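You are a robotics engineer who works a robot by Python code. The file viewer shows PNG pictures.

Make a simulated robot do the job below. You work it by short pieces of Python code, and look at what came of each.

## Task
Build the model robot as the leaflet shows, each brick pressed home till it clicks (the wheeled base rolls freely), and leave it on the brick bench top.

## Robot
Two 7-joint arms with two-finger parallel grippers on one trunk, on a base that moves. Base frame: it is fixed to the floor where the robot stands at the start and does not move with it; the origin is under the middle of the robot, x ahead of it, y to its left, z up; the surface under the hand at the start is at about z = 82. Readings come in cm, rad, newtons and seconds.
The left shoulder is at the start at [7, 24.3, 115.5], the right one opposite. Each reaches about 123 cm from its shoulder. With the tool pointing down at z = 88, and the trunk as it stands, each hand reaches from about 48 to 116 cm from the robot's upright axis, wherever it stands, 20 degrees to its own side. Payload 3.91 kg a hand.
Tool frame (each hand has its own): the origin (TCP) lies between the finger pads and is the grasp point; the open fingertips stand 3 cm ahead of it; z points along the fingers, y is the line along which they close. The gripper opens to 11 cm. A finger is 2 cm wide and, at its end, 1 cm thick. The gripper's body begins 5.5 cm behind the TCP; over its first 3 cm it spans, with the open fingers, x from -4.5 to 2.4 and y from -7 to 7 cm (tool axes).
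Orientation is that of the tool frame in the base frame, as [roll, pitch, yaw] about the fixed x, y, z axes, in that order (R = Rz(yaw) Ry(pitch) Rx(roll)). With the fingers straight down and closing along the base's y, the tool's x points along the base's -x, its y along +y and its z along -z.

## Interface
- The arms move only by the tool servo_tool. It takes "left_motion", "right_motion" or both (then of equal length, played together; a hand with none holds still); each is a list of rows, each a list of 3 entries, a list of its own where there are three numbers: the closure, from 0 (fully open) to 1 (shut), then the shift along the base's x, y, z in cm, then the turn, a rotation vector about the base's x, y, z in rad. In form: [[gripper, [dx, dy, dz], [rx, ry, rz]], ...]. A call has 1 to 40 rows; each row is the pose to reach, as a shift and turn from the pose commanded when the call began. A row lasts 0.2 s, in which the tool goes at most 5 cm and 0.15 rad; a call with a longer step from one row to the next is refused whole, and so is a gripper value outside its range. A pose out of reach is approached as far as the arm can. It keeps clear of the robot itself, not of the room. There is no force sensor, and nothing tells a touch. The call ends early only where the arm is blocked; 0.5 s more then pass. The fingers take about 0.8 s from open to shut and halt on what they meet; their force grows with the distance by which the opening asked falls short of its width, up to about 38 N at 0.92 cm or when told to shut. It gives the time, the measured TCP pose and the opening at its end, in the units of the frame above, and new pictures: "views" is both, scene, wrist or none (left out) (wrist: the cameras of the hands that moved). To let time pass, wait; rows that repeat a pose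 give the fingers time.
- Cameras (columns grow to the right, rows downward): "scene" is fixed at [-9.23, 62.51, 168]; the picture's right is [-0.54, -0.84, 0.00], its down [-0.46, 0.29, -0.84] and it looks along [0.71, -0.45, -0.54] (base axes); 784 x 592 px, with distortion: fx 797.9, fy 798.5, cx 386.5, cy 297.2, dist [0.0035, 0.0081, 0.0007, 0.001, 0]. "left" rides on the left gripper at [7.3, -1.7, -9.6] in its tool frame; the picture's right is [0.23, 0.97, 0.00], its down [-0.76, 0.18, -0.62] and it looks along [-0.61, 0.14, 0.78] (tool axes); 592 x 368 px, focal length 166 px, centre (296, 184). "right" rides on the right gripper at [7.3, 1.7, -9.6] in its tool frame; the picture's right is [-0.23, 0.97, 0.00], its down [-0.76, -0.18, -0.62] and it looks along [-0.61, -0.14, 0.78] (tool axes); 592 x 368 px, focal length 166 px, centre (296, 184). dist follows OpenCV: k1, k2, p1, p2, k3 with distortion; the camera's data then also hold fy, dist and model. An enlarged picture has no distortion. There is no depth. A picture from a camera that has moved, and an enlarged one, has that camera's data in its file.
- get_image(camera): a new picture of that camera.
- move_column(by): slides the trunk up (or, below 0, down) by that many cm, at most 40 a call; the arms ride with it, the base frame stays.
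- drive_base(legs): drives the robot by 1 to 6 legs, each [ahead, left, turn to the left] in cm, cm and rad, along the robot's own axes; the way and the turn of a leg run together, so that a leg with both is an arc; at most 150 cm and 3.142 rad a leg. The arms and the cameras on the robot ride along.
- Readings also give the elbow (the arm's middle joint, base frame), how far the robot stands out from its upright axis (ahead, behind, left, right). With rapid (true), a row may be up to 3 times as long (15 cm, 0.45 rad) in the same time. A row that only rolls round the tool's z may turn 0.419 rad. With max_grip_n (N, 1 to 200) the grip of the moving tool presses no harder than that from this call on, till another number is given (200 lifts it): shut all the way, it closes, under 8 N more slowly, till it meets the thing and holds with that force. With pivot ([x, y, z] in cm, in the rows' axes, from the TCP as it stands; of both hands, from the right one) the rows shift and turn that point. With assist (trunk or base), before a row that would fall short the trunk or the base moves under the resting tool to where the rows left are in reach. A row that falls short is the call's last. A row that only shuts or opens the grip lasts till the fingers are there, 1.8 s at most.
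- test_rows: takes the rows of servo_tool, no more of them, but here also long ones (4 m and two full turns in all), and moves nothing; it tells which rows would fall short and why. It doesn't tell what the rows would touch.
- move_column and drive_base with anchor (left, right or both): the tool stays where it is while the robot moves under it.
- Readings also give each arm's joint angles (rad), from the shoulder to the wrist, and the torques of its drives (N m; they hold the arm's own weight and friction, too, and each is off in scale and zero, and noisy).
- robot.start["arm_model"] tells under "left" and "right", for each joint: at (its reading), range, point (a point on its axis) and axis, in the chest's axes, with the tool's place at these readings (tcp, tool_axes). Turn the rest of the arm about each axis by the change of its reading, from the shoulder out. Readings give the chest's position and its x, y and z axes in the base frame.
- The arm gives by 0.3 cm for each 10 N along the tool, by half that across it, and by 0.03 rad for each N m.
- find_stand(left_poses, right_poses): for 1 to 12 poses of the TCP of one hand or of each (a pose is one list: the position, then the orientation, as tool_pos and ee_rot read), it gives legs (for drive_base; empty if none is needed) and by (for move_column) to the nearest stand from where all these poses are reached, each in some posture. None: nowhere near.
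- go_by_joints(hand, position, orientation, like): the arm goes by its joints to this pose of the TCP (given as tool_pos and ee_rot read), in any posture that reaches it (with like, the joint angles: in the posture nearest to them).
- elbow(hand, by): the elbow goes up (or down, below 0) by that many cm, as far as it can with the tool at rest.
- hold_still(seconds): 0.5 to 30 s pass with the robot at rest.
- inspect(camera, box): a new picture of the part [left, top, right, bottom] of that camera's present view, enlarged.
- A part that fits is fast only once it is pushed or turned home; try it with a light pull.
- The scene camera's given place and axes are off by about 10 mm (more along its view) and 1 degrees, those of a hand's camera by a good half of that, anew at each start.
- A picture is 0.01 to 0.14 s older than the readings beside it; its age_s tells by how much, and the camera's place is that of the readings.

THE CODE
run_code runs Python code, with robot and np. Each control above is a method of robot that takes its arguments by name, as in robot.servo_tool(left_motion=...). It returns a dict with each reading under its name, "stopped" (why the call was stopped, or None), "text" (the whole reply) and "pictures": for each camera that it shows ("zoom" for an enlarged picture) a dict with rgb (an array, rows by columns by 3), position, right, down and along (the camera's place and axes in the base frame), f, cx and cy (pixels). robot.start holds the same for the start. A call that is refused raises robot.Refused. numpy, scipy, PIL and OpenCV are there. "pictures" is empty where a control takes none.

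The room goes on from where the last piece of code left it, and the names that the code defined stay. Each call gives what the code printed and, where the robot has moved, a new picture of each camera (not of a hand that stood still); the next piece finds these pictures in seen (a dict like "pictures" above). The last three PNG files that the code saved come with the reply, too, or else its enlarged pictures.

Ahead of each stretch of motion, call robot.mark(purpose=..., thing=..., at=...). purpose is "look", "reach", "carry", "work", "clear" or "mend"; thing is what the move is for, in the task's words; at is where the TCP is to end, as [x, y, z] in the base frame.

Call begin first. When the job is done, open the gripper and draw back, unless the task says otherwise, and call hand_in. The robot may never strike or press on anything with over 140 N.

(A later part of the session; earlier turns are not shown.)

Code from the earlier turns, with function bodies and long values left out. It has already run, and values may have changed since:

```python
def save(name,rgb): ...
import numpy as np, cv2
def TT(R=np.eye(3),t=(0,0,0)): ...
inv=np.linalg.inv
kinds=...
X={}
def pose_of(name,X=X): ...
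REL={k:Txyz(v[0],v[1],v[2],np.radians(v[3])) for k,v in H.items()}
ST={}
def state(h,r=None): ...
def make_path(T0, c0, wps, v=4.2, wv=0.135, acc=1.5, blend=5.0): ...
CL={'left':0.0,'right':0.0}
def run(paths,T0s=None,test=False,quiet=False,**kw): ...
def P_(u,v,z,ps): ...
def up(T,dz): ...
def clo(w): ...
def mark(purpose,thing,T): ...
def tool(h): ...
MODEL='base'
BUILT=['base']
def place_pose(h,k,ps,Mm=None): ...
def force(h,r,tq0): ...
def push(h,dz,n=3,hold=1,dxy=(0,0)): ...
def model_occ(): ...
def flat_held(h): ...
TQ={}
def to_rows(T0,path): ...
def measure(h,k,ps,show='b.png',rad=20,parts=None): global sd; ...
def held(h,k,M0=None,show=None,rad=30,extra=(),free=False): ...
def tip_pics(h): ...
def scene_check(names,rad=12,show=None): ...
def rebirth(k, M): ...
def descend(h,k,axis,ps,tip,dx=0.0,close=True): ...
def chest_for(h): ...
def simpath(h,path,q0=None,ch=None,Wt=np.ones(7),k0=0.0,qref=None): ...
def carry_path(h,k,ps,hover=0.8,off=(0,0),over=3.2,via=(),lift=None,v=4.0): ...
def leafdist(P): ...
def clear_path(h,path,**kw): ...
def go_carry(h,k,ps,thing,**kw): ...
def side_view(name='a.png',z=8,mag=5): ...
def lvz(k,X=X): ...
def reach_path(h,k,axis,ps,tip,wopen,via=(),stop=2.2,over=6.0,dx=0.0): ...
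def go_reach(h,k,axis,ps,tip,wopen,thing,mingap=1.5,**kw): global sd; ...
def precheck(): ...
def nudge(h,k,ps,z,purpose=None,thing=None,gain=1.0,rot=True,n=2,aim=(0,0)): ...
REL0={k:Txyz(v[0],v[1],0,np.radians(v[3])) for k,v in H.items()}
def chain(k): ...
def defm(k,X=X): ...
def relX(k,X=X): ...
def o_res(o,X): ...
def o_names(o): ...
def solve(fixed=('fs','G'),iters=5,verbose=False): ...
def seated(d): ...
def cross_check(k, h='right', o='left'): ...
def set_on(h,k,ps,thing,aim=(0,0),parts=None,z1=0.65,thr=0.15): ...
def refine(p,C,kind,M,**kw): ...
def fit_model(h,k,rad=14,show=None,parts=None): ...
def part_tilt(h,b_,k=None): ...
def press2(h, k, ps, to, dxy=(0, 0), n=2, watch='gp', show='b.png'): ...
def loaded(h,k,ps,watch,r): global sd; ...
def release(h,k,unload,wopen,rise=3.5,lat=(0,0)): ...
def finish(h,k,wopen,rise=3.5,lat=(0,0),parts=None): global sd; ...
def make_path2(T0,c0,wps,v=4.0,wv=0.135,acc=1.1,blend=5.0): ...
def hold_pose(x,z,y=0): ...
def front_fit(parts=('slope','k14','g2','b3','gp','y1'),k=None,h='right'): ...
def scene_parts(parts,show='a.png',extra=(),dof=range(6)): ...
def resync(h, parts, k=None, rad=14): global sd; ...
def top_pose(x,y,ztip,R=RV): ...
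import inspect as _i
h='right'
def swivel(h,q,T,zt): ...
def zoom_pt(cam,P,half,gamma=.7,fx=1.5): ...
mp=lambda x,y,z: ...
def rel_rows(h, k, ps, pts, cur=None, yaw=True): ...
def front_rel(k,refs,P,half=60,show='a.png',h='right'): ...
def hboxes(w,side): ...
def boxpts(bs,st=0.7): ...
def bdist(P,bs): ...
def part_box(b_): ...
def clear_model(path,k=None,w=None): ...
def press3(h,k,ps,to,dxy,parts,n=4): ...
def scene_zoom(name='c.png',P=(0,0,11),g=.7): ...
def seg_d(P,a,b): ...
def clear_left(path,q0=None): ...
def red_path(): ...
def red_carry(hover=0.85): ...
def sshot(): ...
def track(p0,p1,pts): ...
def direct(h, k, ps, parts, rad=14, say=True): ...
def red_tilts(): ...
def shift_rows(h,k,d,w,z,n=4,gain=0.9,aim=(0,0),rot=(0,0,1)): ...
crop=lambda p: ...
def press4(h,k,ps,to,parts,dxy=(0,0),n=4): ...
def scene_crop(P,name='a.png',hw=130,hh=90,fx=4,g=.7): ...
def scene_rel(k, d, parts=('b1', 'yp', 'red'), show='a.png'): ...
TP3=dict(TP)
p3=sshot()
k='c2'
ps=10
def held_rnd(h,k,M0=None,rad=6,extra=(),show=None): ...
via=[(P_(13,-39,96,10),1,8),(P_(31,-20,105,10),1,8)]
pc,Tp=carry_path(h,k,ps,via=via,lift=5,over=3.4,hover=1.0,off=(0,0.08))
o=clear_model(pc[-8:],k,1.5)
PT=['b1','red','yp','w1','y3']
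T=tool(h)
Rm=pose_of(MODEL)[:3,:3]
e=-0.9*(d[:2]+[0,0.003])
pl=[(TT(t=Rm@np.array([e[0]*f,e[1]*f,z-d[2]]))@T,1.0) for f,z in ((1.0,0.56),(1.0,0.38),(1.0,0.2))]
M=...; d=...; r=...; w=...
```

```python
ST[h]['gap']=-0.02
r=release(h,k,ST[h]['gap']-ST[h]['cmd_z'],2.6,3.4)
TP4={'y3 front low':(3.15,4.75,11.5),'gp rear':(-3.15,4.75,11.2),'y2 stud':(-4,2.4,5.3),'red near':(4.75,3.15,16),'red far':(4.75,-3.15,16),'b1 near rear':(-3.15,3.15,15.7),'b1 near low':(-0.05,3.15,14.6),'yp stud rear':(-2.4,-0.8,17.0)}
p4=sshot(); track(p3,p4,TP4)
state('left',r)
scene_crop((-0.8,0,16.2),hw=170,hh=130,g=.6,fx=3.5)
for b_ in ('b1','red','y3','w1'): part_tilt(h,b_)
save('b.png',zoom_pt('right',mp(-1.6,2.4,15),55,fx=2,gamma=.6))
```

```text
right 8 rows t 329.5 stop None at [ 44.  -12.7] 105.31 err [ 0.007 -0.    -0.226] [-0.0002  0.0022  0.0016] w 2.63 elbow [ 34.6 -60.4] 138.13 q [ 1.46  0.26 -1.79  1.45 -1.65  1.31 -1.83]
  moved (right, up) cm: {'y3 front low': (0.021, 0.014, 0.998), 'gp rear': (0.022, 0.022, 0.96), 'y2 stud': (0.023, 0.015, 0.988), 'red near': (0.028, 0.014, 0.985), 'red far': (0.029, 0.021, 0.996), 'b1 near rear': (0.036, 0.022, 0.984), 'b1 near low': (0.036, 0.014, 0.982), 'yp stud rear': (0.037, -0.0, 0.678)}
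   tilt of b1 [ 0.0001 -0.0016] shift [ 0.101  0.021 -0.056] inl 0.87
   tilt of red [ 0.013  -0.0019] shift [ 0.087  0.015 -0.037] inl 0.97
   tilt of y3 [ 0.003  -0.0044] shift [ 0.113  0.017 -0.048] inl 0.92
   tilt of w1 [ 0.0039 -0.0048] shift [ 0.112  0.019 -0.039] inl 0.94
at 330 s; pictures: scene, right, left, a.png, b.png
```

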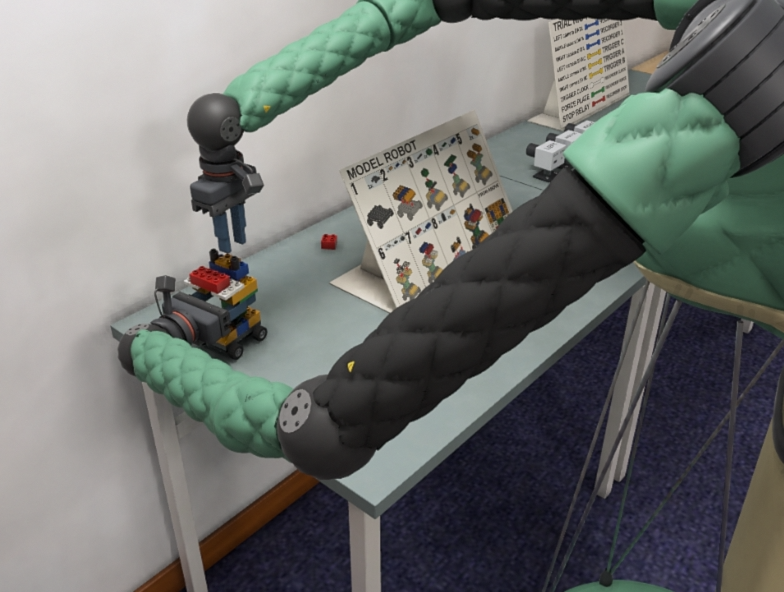

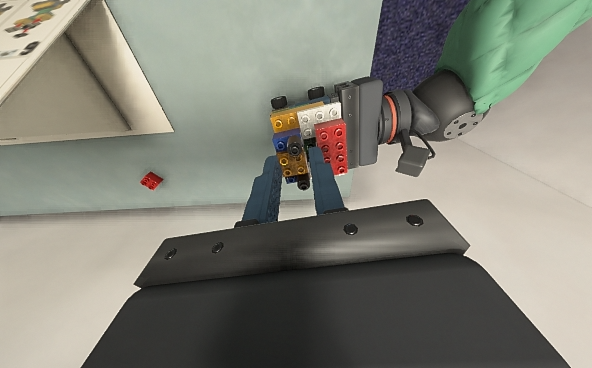

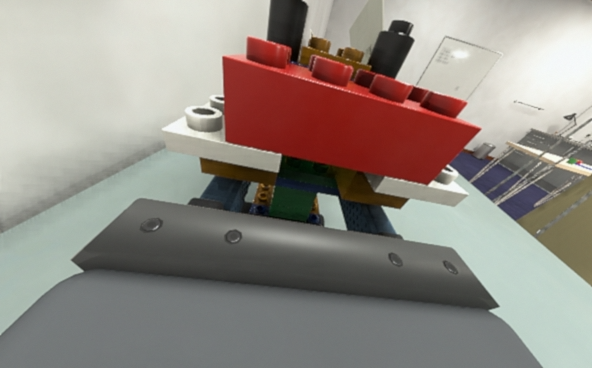

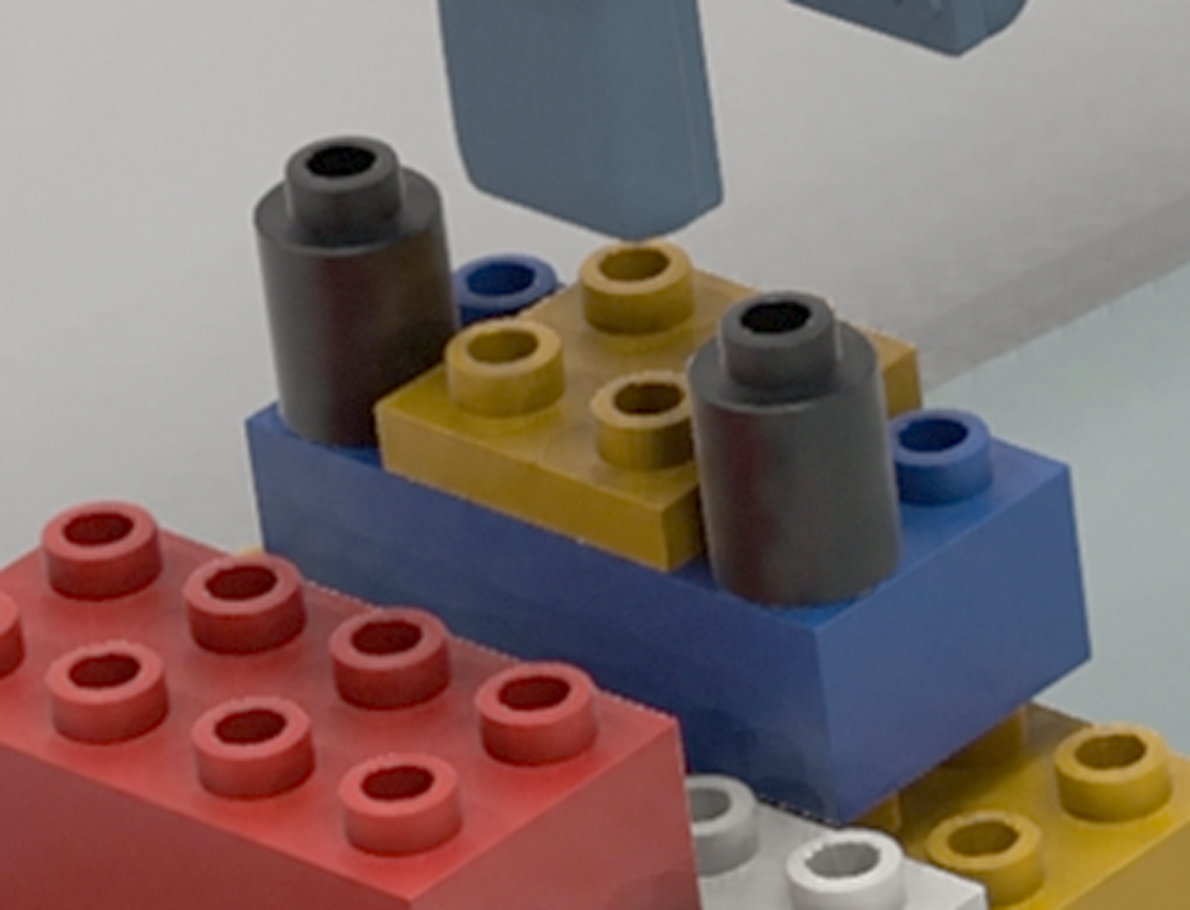

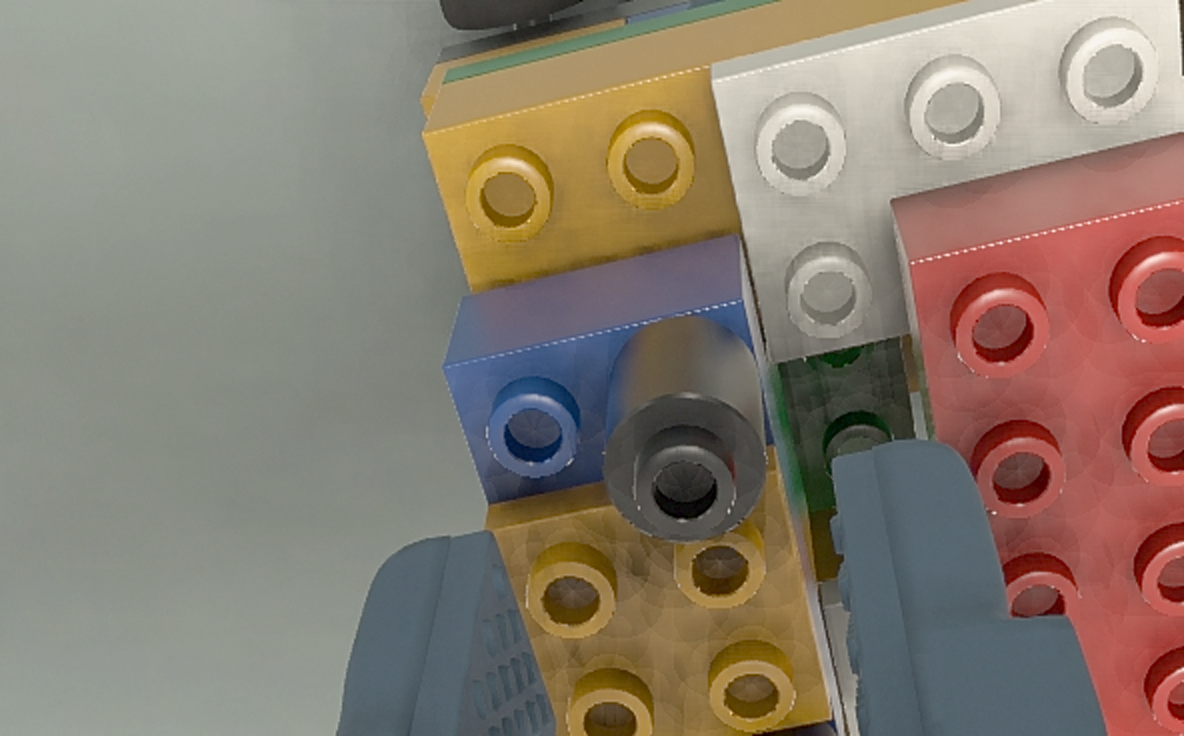

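```python
for b_ in BUILT: print(b_, kinds[b_], REL0[b_][:3,3].round(2), (REL[b_][:3,3]-REL0[b_][:3,3]).round(3))
r=ST['right']['r']; print('left force',force('left',r,TQ['left']) if 'left' in TQ else None, r['left_grip_width'])
Mm=pose_of(MODEL); print((inv(Mm)@tool('left')).round(3))
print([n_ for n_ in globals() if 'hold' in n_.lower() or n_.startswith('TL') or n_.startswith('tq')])
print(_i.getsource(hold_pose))
```

```text
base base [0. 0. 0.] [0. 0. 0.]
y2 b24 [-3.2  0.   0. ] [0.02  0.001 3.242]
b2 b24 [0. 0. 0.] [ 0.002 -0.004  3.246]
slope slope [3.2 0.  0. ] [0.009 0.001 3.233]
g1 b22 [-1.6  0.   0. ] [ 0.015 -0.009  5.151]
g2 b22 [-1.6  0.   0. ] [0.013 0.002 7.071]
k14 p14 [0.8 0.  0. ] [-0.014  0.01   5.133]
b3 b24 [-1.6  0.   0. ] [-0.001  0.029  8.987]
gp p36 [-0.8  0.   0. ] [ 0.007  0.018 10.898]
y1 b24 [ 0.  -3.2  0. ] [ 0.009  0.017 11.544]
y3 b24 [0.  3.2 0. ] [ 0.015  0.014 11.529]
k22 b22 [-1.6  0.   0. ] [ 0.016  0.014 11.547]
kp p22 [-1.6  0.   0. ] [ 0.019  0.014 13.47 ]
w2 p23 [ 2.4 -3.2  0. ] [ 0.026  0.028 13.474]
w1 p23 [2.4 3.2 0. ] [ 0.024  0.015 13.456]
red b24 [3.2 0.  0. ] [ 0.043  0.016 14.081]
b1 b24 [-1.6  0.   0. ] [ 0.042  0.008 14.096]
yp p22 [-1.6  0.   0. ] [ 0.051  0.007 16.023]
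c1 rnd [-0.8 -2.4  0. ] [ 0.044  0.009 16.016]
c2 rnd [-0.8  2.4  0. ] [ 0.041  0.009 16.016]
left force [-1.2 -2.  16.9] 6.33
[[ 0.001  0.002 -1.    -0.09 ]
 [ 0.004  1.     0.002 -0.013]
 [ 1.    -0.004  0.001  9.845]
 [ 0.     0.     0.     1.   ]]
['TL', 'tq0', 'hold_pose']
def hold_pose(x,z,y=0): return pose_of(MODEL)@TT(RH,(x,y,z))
at 330 s; pictures: none, as the robot has not moved
```

```python
Rm=pose_of(MODEL)[:3,:3]; TL0=tool('left'); L=Rm@np.array([0,-0.08,0.62])
Tend=TT(t=Rm@np.array([15,0,3]))@TL0; mark('clear','model robot',Tend)
TP5=dict(TP4); TP5.update({'wheel':(-3.2,4.6,1.3),'left rail':(5.5,6,12.1),'left finger':(-2.8,4.3,9.0)})
p5=sshot()
r=run({'left':[(TT(t=L*f)@TL0,1.0) for f in (0.3,0.7,1.0)]})
print('left force',force('left',r,TQ['left'])); track(p5,sshot(),TP5); scene_zoom('a.png',P=(1,0,9))
```

```text
left 3 rows t 330.3 stop None at [ 46.5 -11.8] 91.782 err [ 0.02   0.011 -0.633] [0.0032 0.0048 0.0008] w 6.33 elbow [-4.9 11.7] 107.63 q [ 0.68  0.45 -0.91  1.04  2.46 -1.27  1.3 ]
left force [ 1.5 -1.5  3.2]
  moved (right, up) cm: {'y3 front low': (-0.036, -0.0, 0.998), 'gp rear': (-0.037, -0.015, 0.999), 'y2 stud': (-0.046, -0.023, 0.989), 'red near': (-0.035, -0.0, 0.994), 'red far': (-0.036, -0.0, 0.999), 'b1 near rear': (-0.029, -0.015, 0.999), 'b1 near low': (-0.036, -0.007, 0.985), 'yp stud rear': (-0.029, -0.029, 0.901), 'wheel': (-0.038, -0.031, 0.976), 'left rail': (-0.042, -0.0, 0.995), 'left finger': (-0.037, -0.015, 0.998)}
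at 330 s; pictures: scene, left, a.png
```

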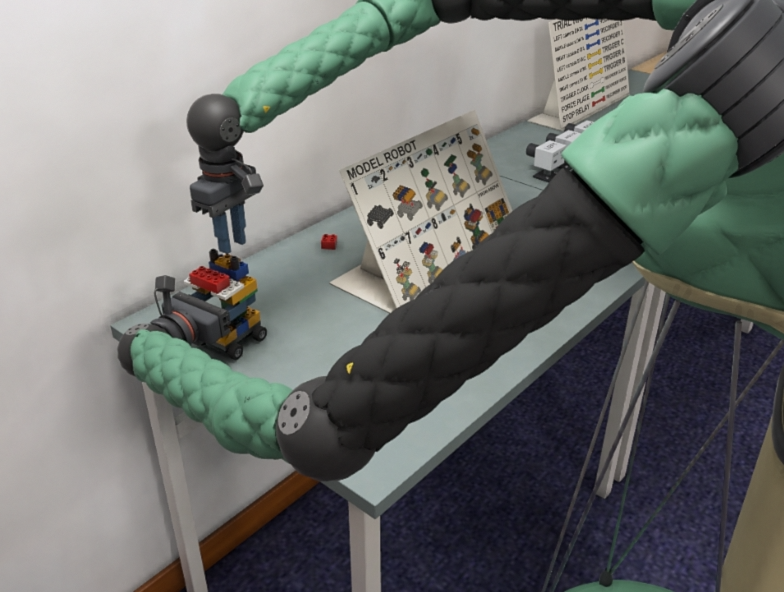

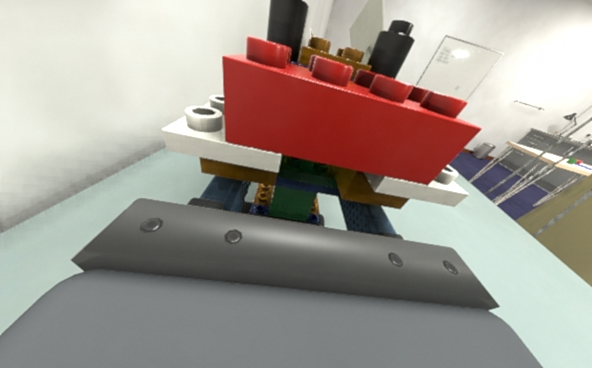

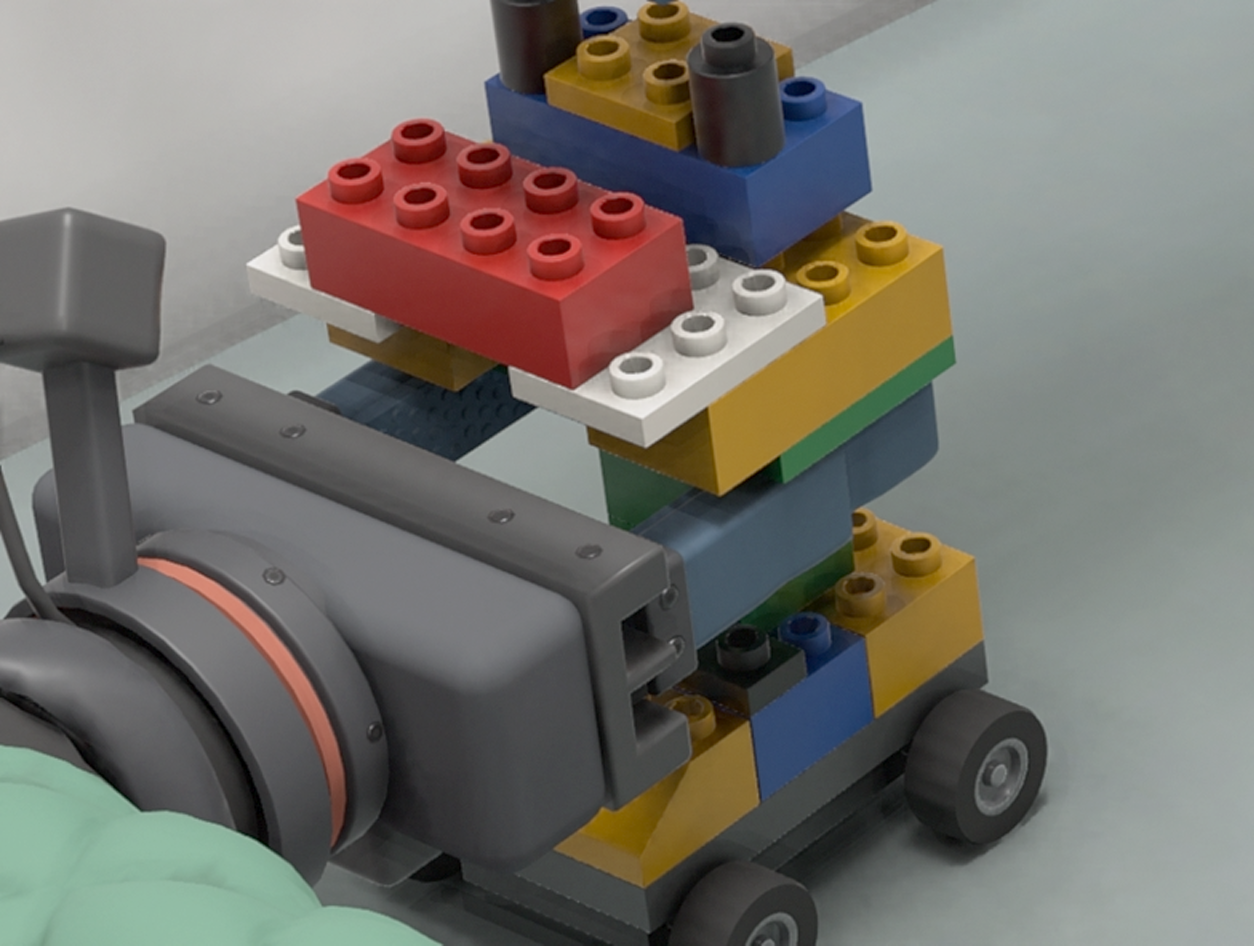

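```python
T=tool('left'); p6=sshot()
r=run({'left':[(T,clo(7.0)),(up(T,-0.12),0.2),(up(T,-0.25),0.0),(up(T,-0.25),0.0)]})
track(p6,sshot(),TP5); scene_zoom('a.png',P=(1,0,9)); print(r['left_grip_width'])
```

```text
left 4 rows t 331.5 stop None at [ 46.3 -11.7] 91.437 err [-0.142  0.054 -0.094] [-0.0002  0.0063 -0.0016] w 11.03 elbow [-5.  11.5] 107.83 q [ 0.68  0.45 -0.91  1.04  2.45 -1.27  1.3 ]
  moved (right, up) cm: {'y3 front low': (-0.007, 0.014, 0.935), 'gp rear': (0.0, 0.007, 0.996), 'y2 stud': (-0.275, 0.031, 0.328), 'red near': (-0.007, 0.014, 0.995), 'red far': (0.0, 0.007, 0.999), 'b1 near rear': (0.0, 0.007, 0.999), 'b1 near low': (0.007, 0.007, 0.99), 'yp stud rear': (0.0, 0.015, 0.981), 'wheel': (0.0, -0.008, 0.97), 'left rail': (0.147, -0.077, 0.327), 'left finger': (0.268, -0.045, -0.147)}
11.03
at 332 s; pictures: scene, left, a.png
```

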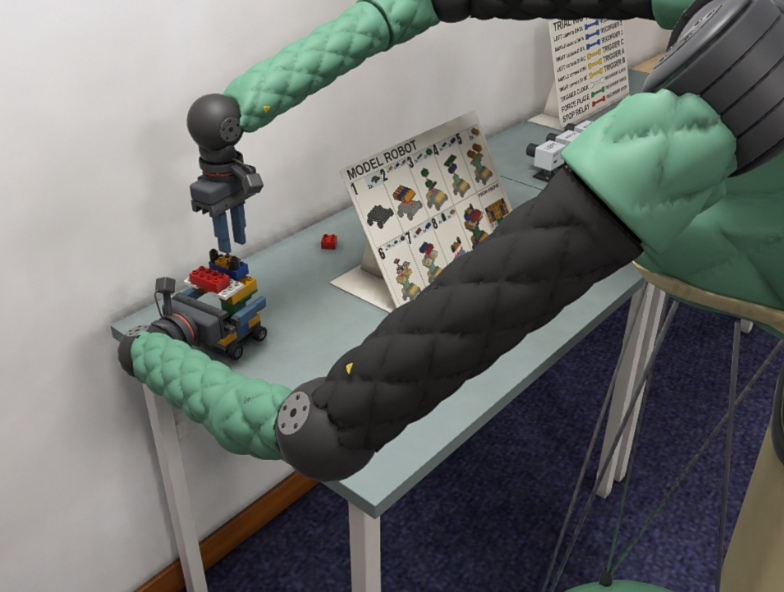

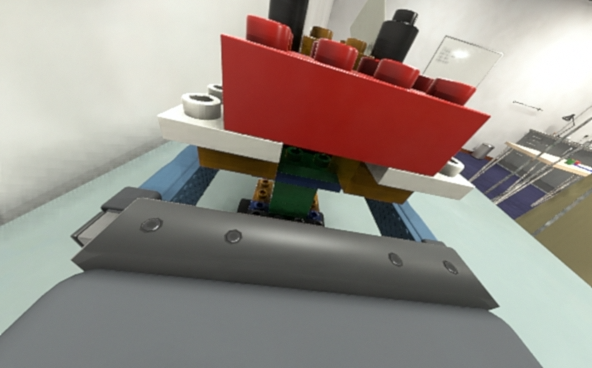

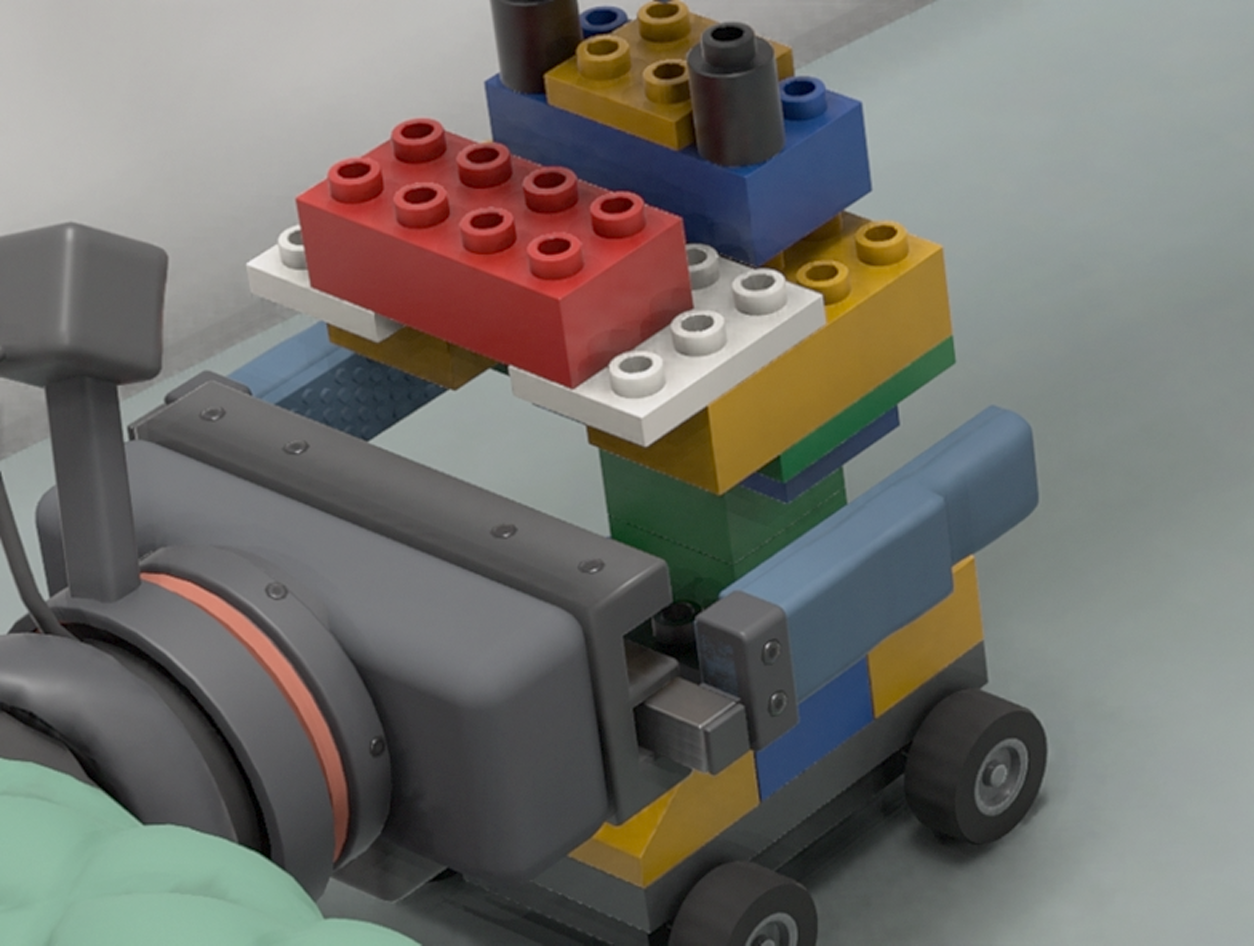

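```python
Rm=pose_of(MODEL)[:3,:3]; TL_=tool('left'); TR_=tool('right')
pL=make_path(TL_,0.0,[(TT(t=Rm@np.array([10,0,0]))@TL_,0.0,2),(TT(t=Rm@np.array([17,1.0,1.5]))@TL_,0.0)],v=3.0,acc=0.8)
TRe=P_(28,-18,108,10)
pR=make_path(TR_,CL['right'],[(P_(41,-13.5,108,10),0.45,3),(TRe,0.0)],v=3.0,acc=0.8)
n=max(len(pL),len(pR)); pL+=[pL[-1]]*(n-len(pL)); pR+=[pR[-1]]*(n-len(pR))
o=clear_model(pR); res=clear_path('right',pR)
t=run({'left':pL,'right':pR},test=True); print(t['text'][:300]); assert 'every row' in t['text'] and o.min()>1.5
mark('clear','model robot',pL[-1][0])
r=run({'left':pL,'right':pR})
track(p6,sshot(),TP5); scene_zoom('a.png',P=(0,0,9))
```

```text
hand-model [ 2.3  3.2  4.4  6.2  8.2 10.5 12.8 14.5 15.6 15.9] 
hand-left hand [ 6.2  6.2  6.7  8.3 10.6 12.6 13.8 15.  15.7 16. ]
forearm gap 17.9 row 0 end 21.4 | hand gap 17.3 | wall gap 19.7 | elbow z [138. 139. 139.] q end [ 1.49  0.37 -1.82  1.88 -1.73  1.33 -1.52]
10 rows: every row is in reach
every row is in reach
left 10 rows t 333.9 stop None at [42.9  4.8] 92.883 err [ 0.144 -0.073 -0.054] [-0.0002 -0.0013 -0.    ] w 11.03 elbow [-7.8 17.4] 110.59 q [ 0.69  0.57 -0.83  0.94  2.48 -1.48  1.28]
right 10 rows t 333.9 stop None at [ 28.1 -18. ] 108.002 err [ 0.096 -0.011  0.002] [ 0.0017 -0.0066  0.0024] w 10.84 elbow [ 34.5 -66.3] 140.33 q [ 1.5   0.37 -1.83  1.9  -1.75  1.33 -1.5 ]
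  moved (right, up) cm: {'y3 front low': (-0.014, 0.007, 0.91), 'gp rear': (0.0, 0.015, 0.979), 'y2 stud': (0.0, -0.0, 0.962), 'red near': (-0.007, 0.021, 0.964), 'red far': (0.0, 0.007, 0.993), 'b1 near rear': (0.0, -0.0, 0.983), 'b1 near low': (-0.007, 0.022, 0.953), 'yp stud rear': (0.0, 0.007, 0.712), 'wheel': (0.0, -0.0, 0.992), 'left rail': (-0.252, -0.252, 0.335), 'left finger': (-0.268, 0.268, 0.018)}
at 334 s; pictures: scene, right, left, a.png
```

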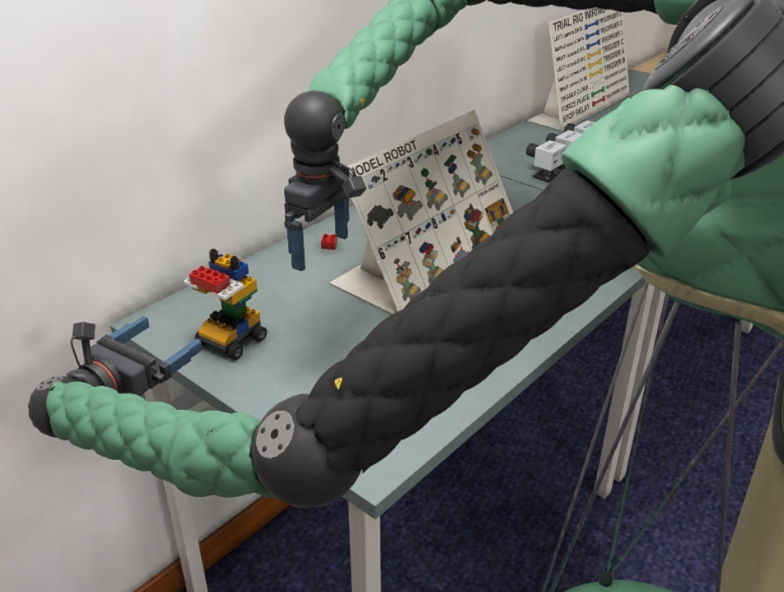

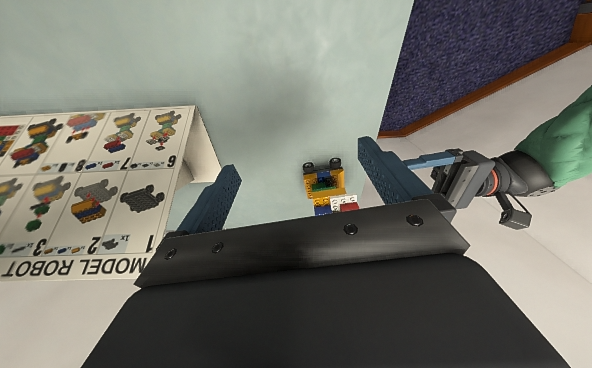

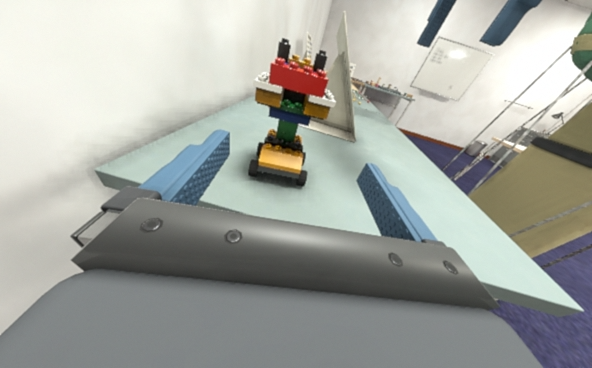

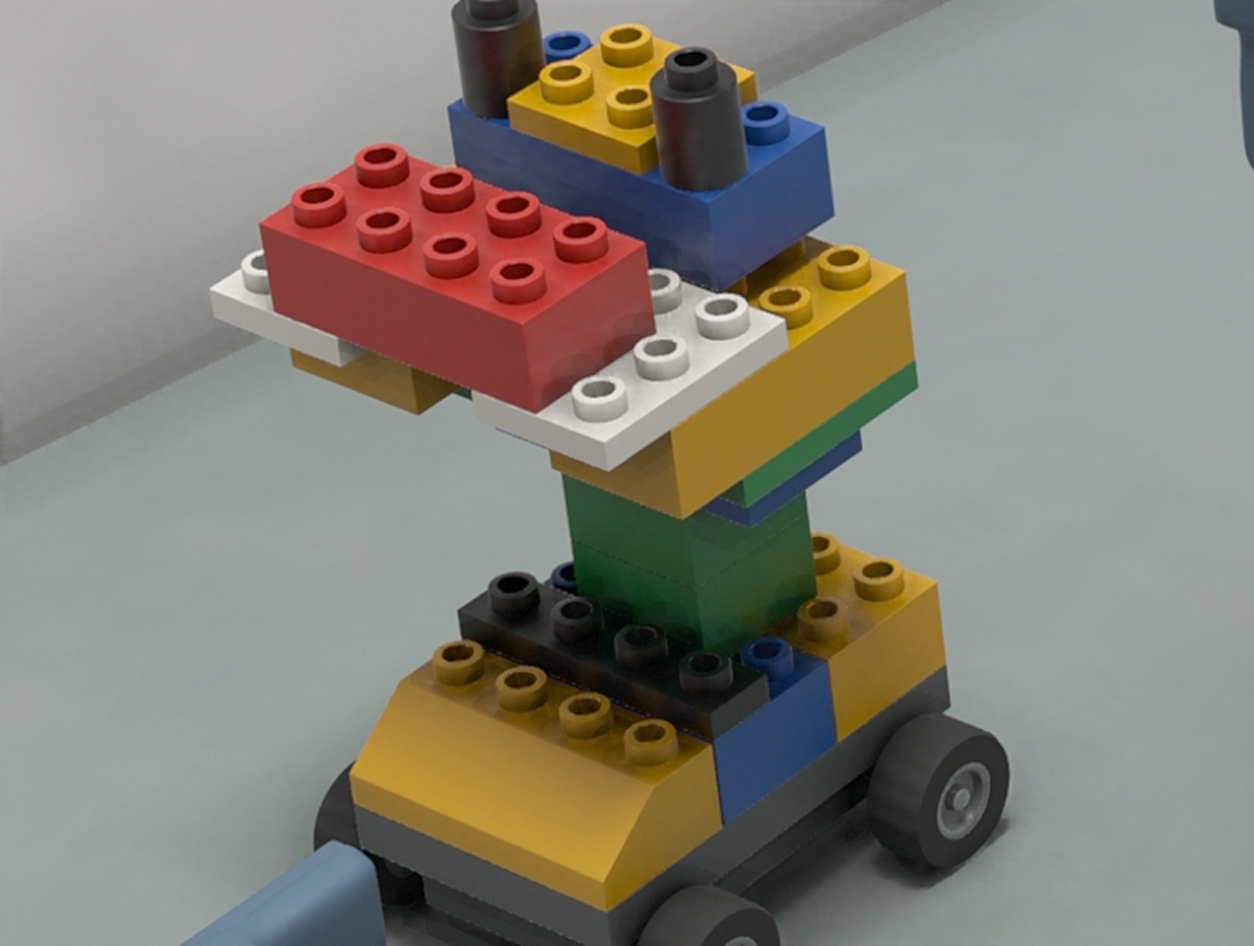

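```python
ims=[zoom_pt('left',mp(0,0,z),50,fx=1.5,gamma=.65) for z in (14.5,9.0,3.5)]
save('a.png',np.vstack(ims))
z=robot.inspect(camera='right',box=[0,100,200,224])['pictures']['zoom']['rgb']
z2=robot.inspect(camera='right',box=[0,105,100,167])['pictures']['zoom']['rgb']
z3=robot.inspect(camera='right',box=[50,100,150,162])['pictures']['zoom']['rgb']
g=lambda a: cv2.resize((255*(a[::-1,::-1]/255.)**.6).astype(np.uint8),None,fx=1.5,fy=1.5,interpolation=cv2.INTER_CUBIC)
save('b.png',np.vstack([g(z),g(z2),g(z3)]))
scene_check(['red22'])
z=robot.inspect(camera='scene',box=[330,100,530,320])['pictures']['zoom']['rgb']; save('c.png',cv2.resize(z,None,fx=1.8,fy=1.8,interpolation=cv2.INTER_CUBIC))
```

```text
scene red22 d [-0.   -0.02] -0.1 inl 0.92
at 334 s; pictures: a.png, b.png, c.png
```

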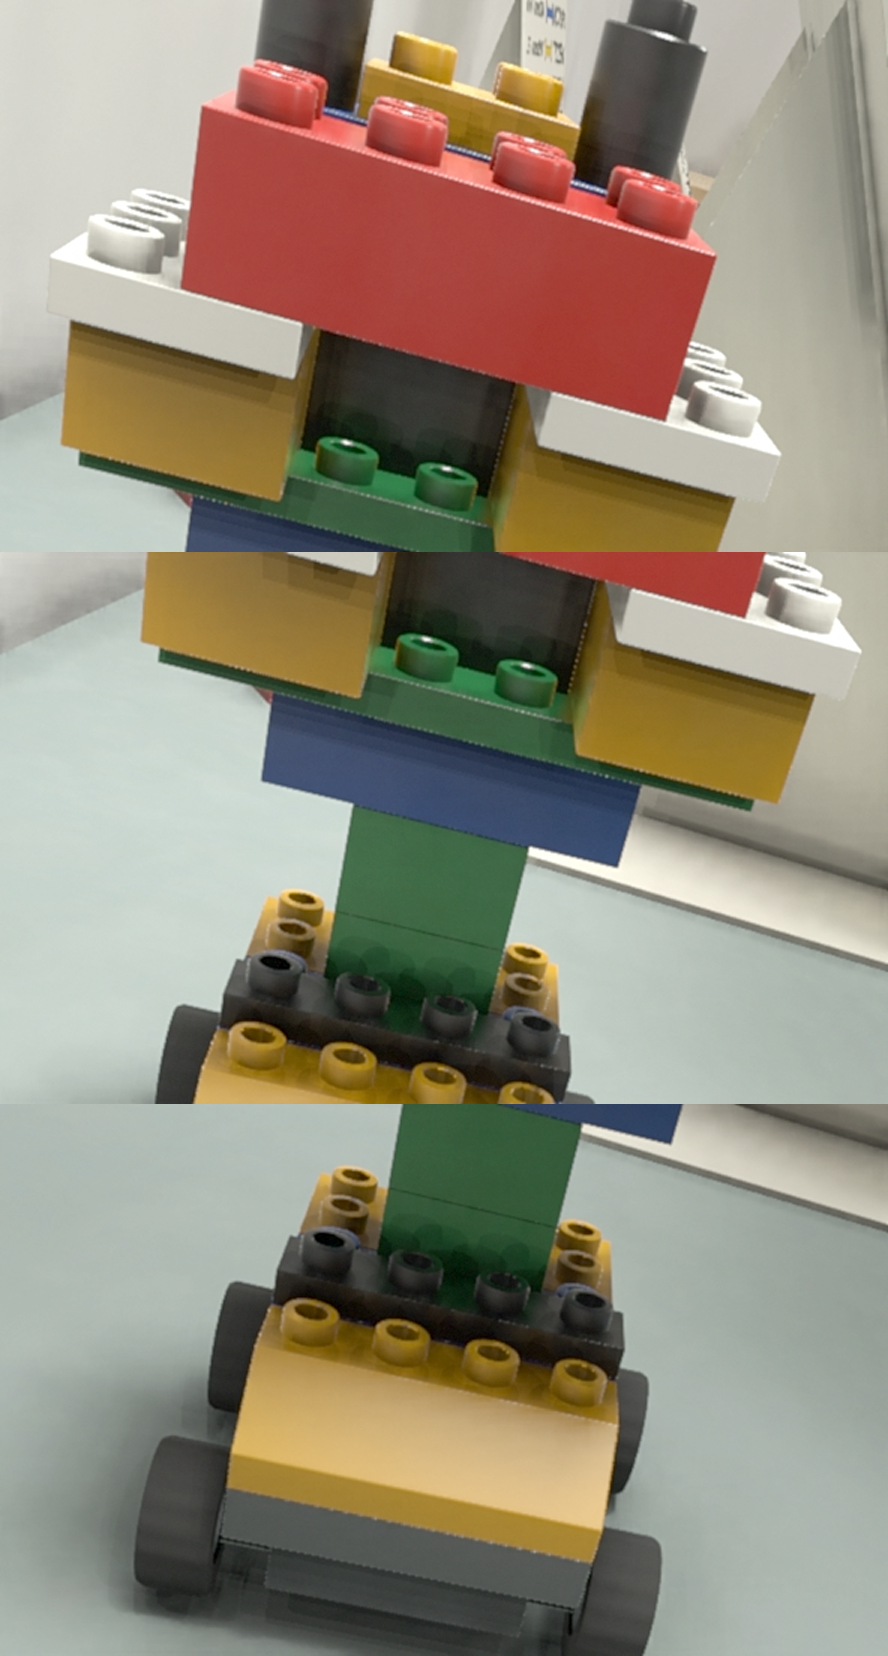

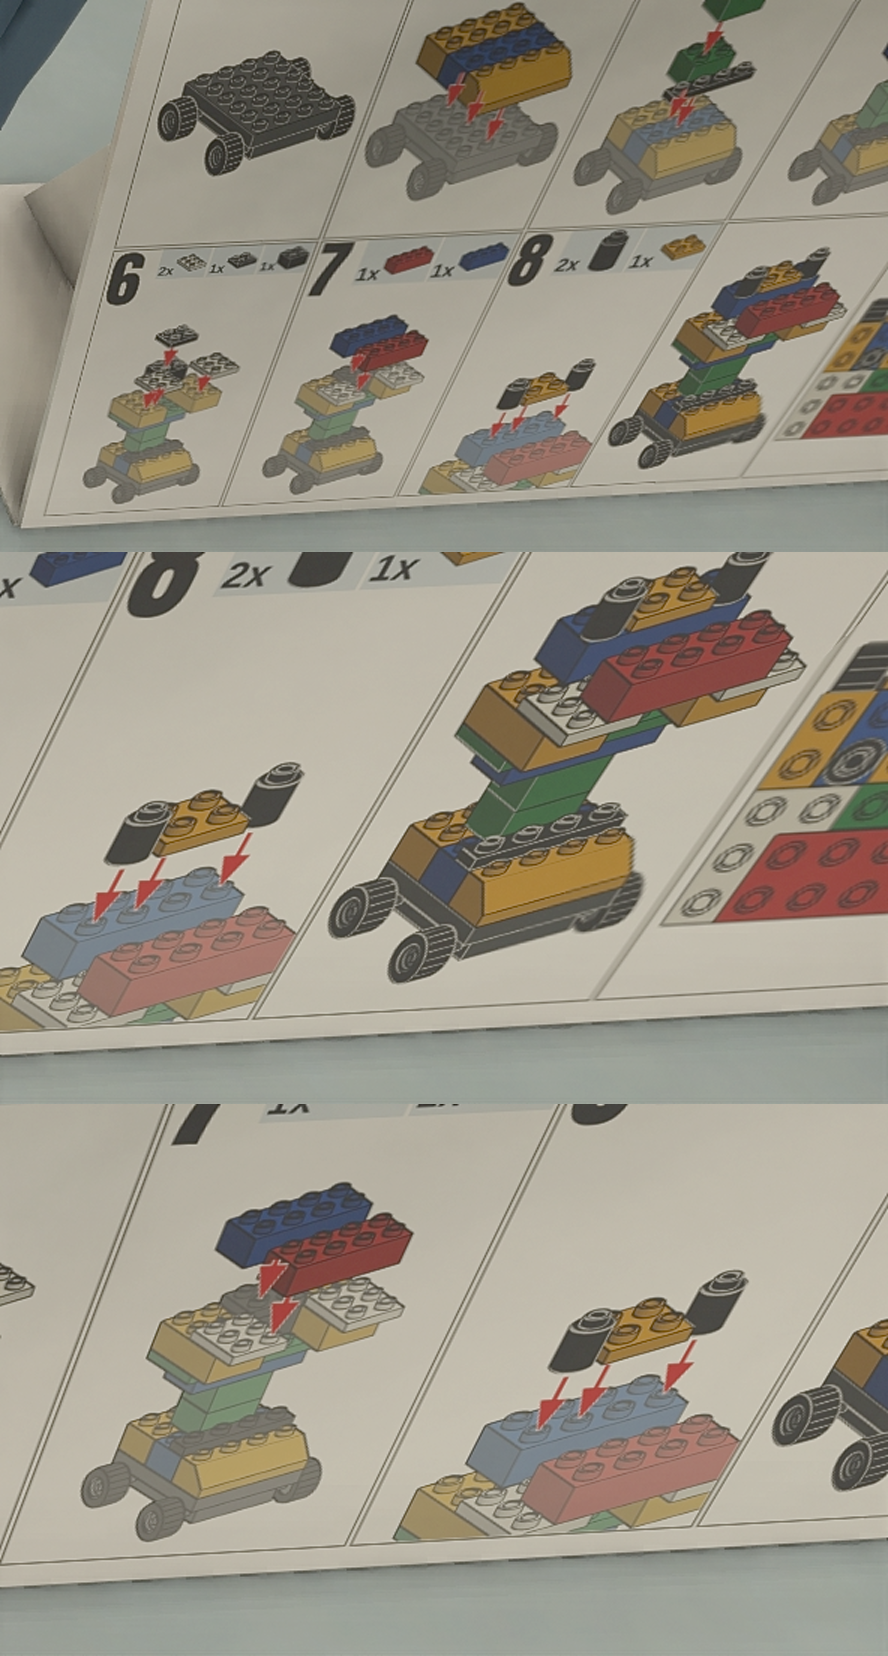

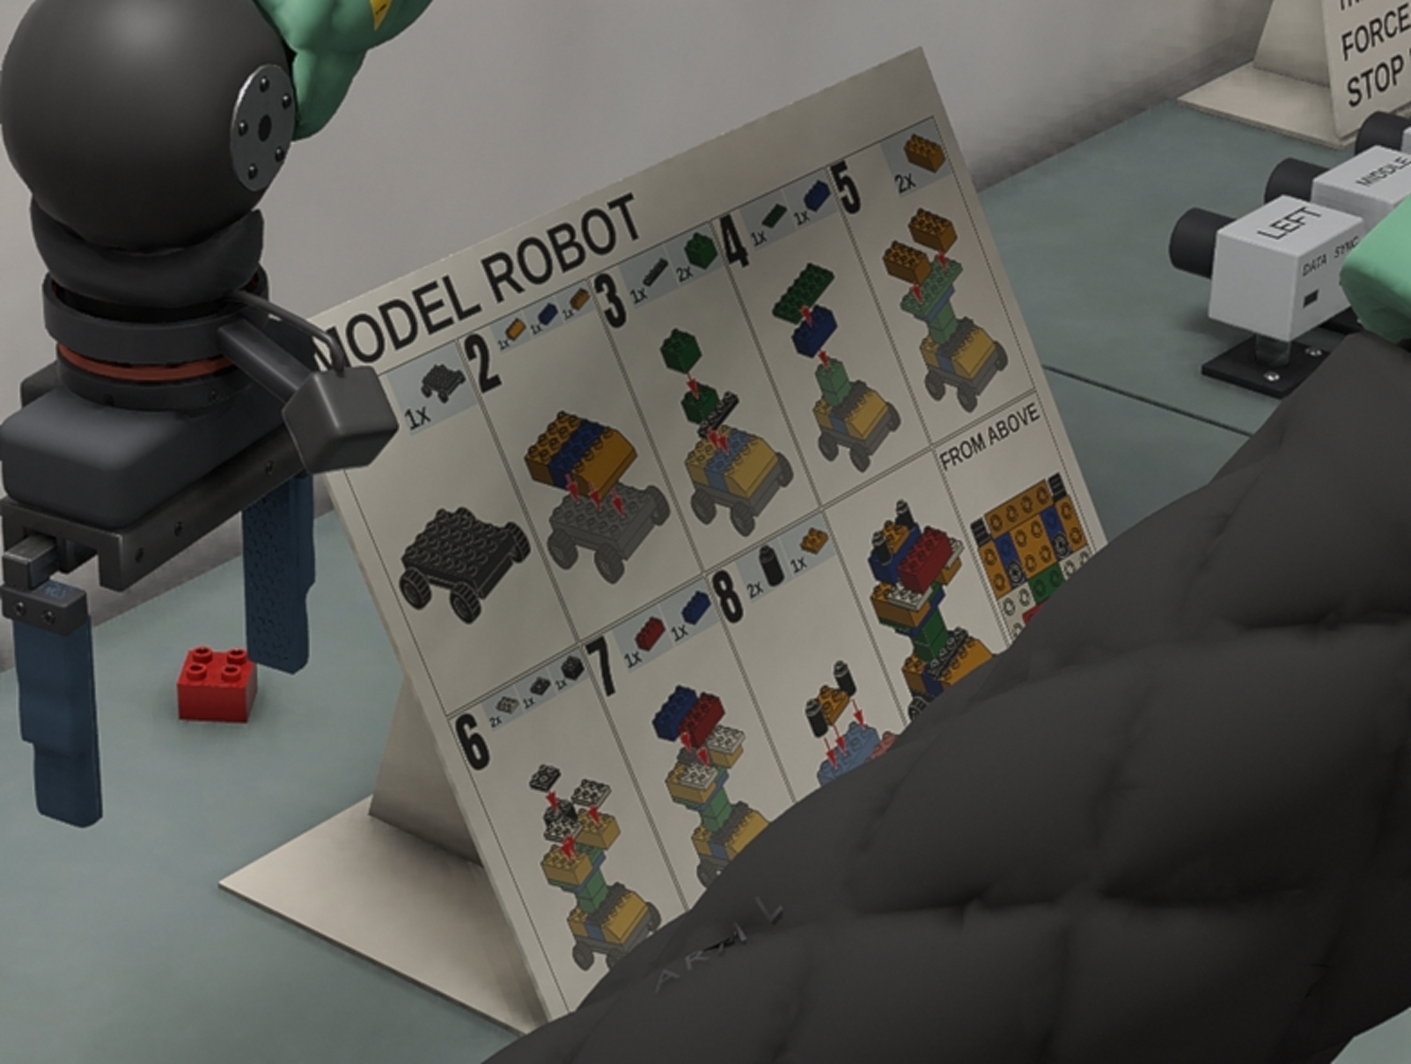

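Request:
hand_in()

```text
Handed in.
```

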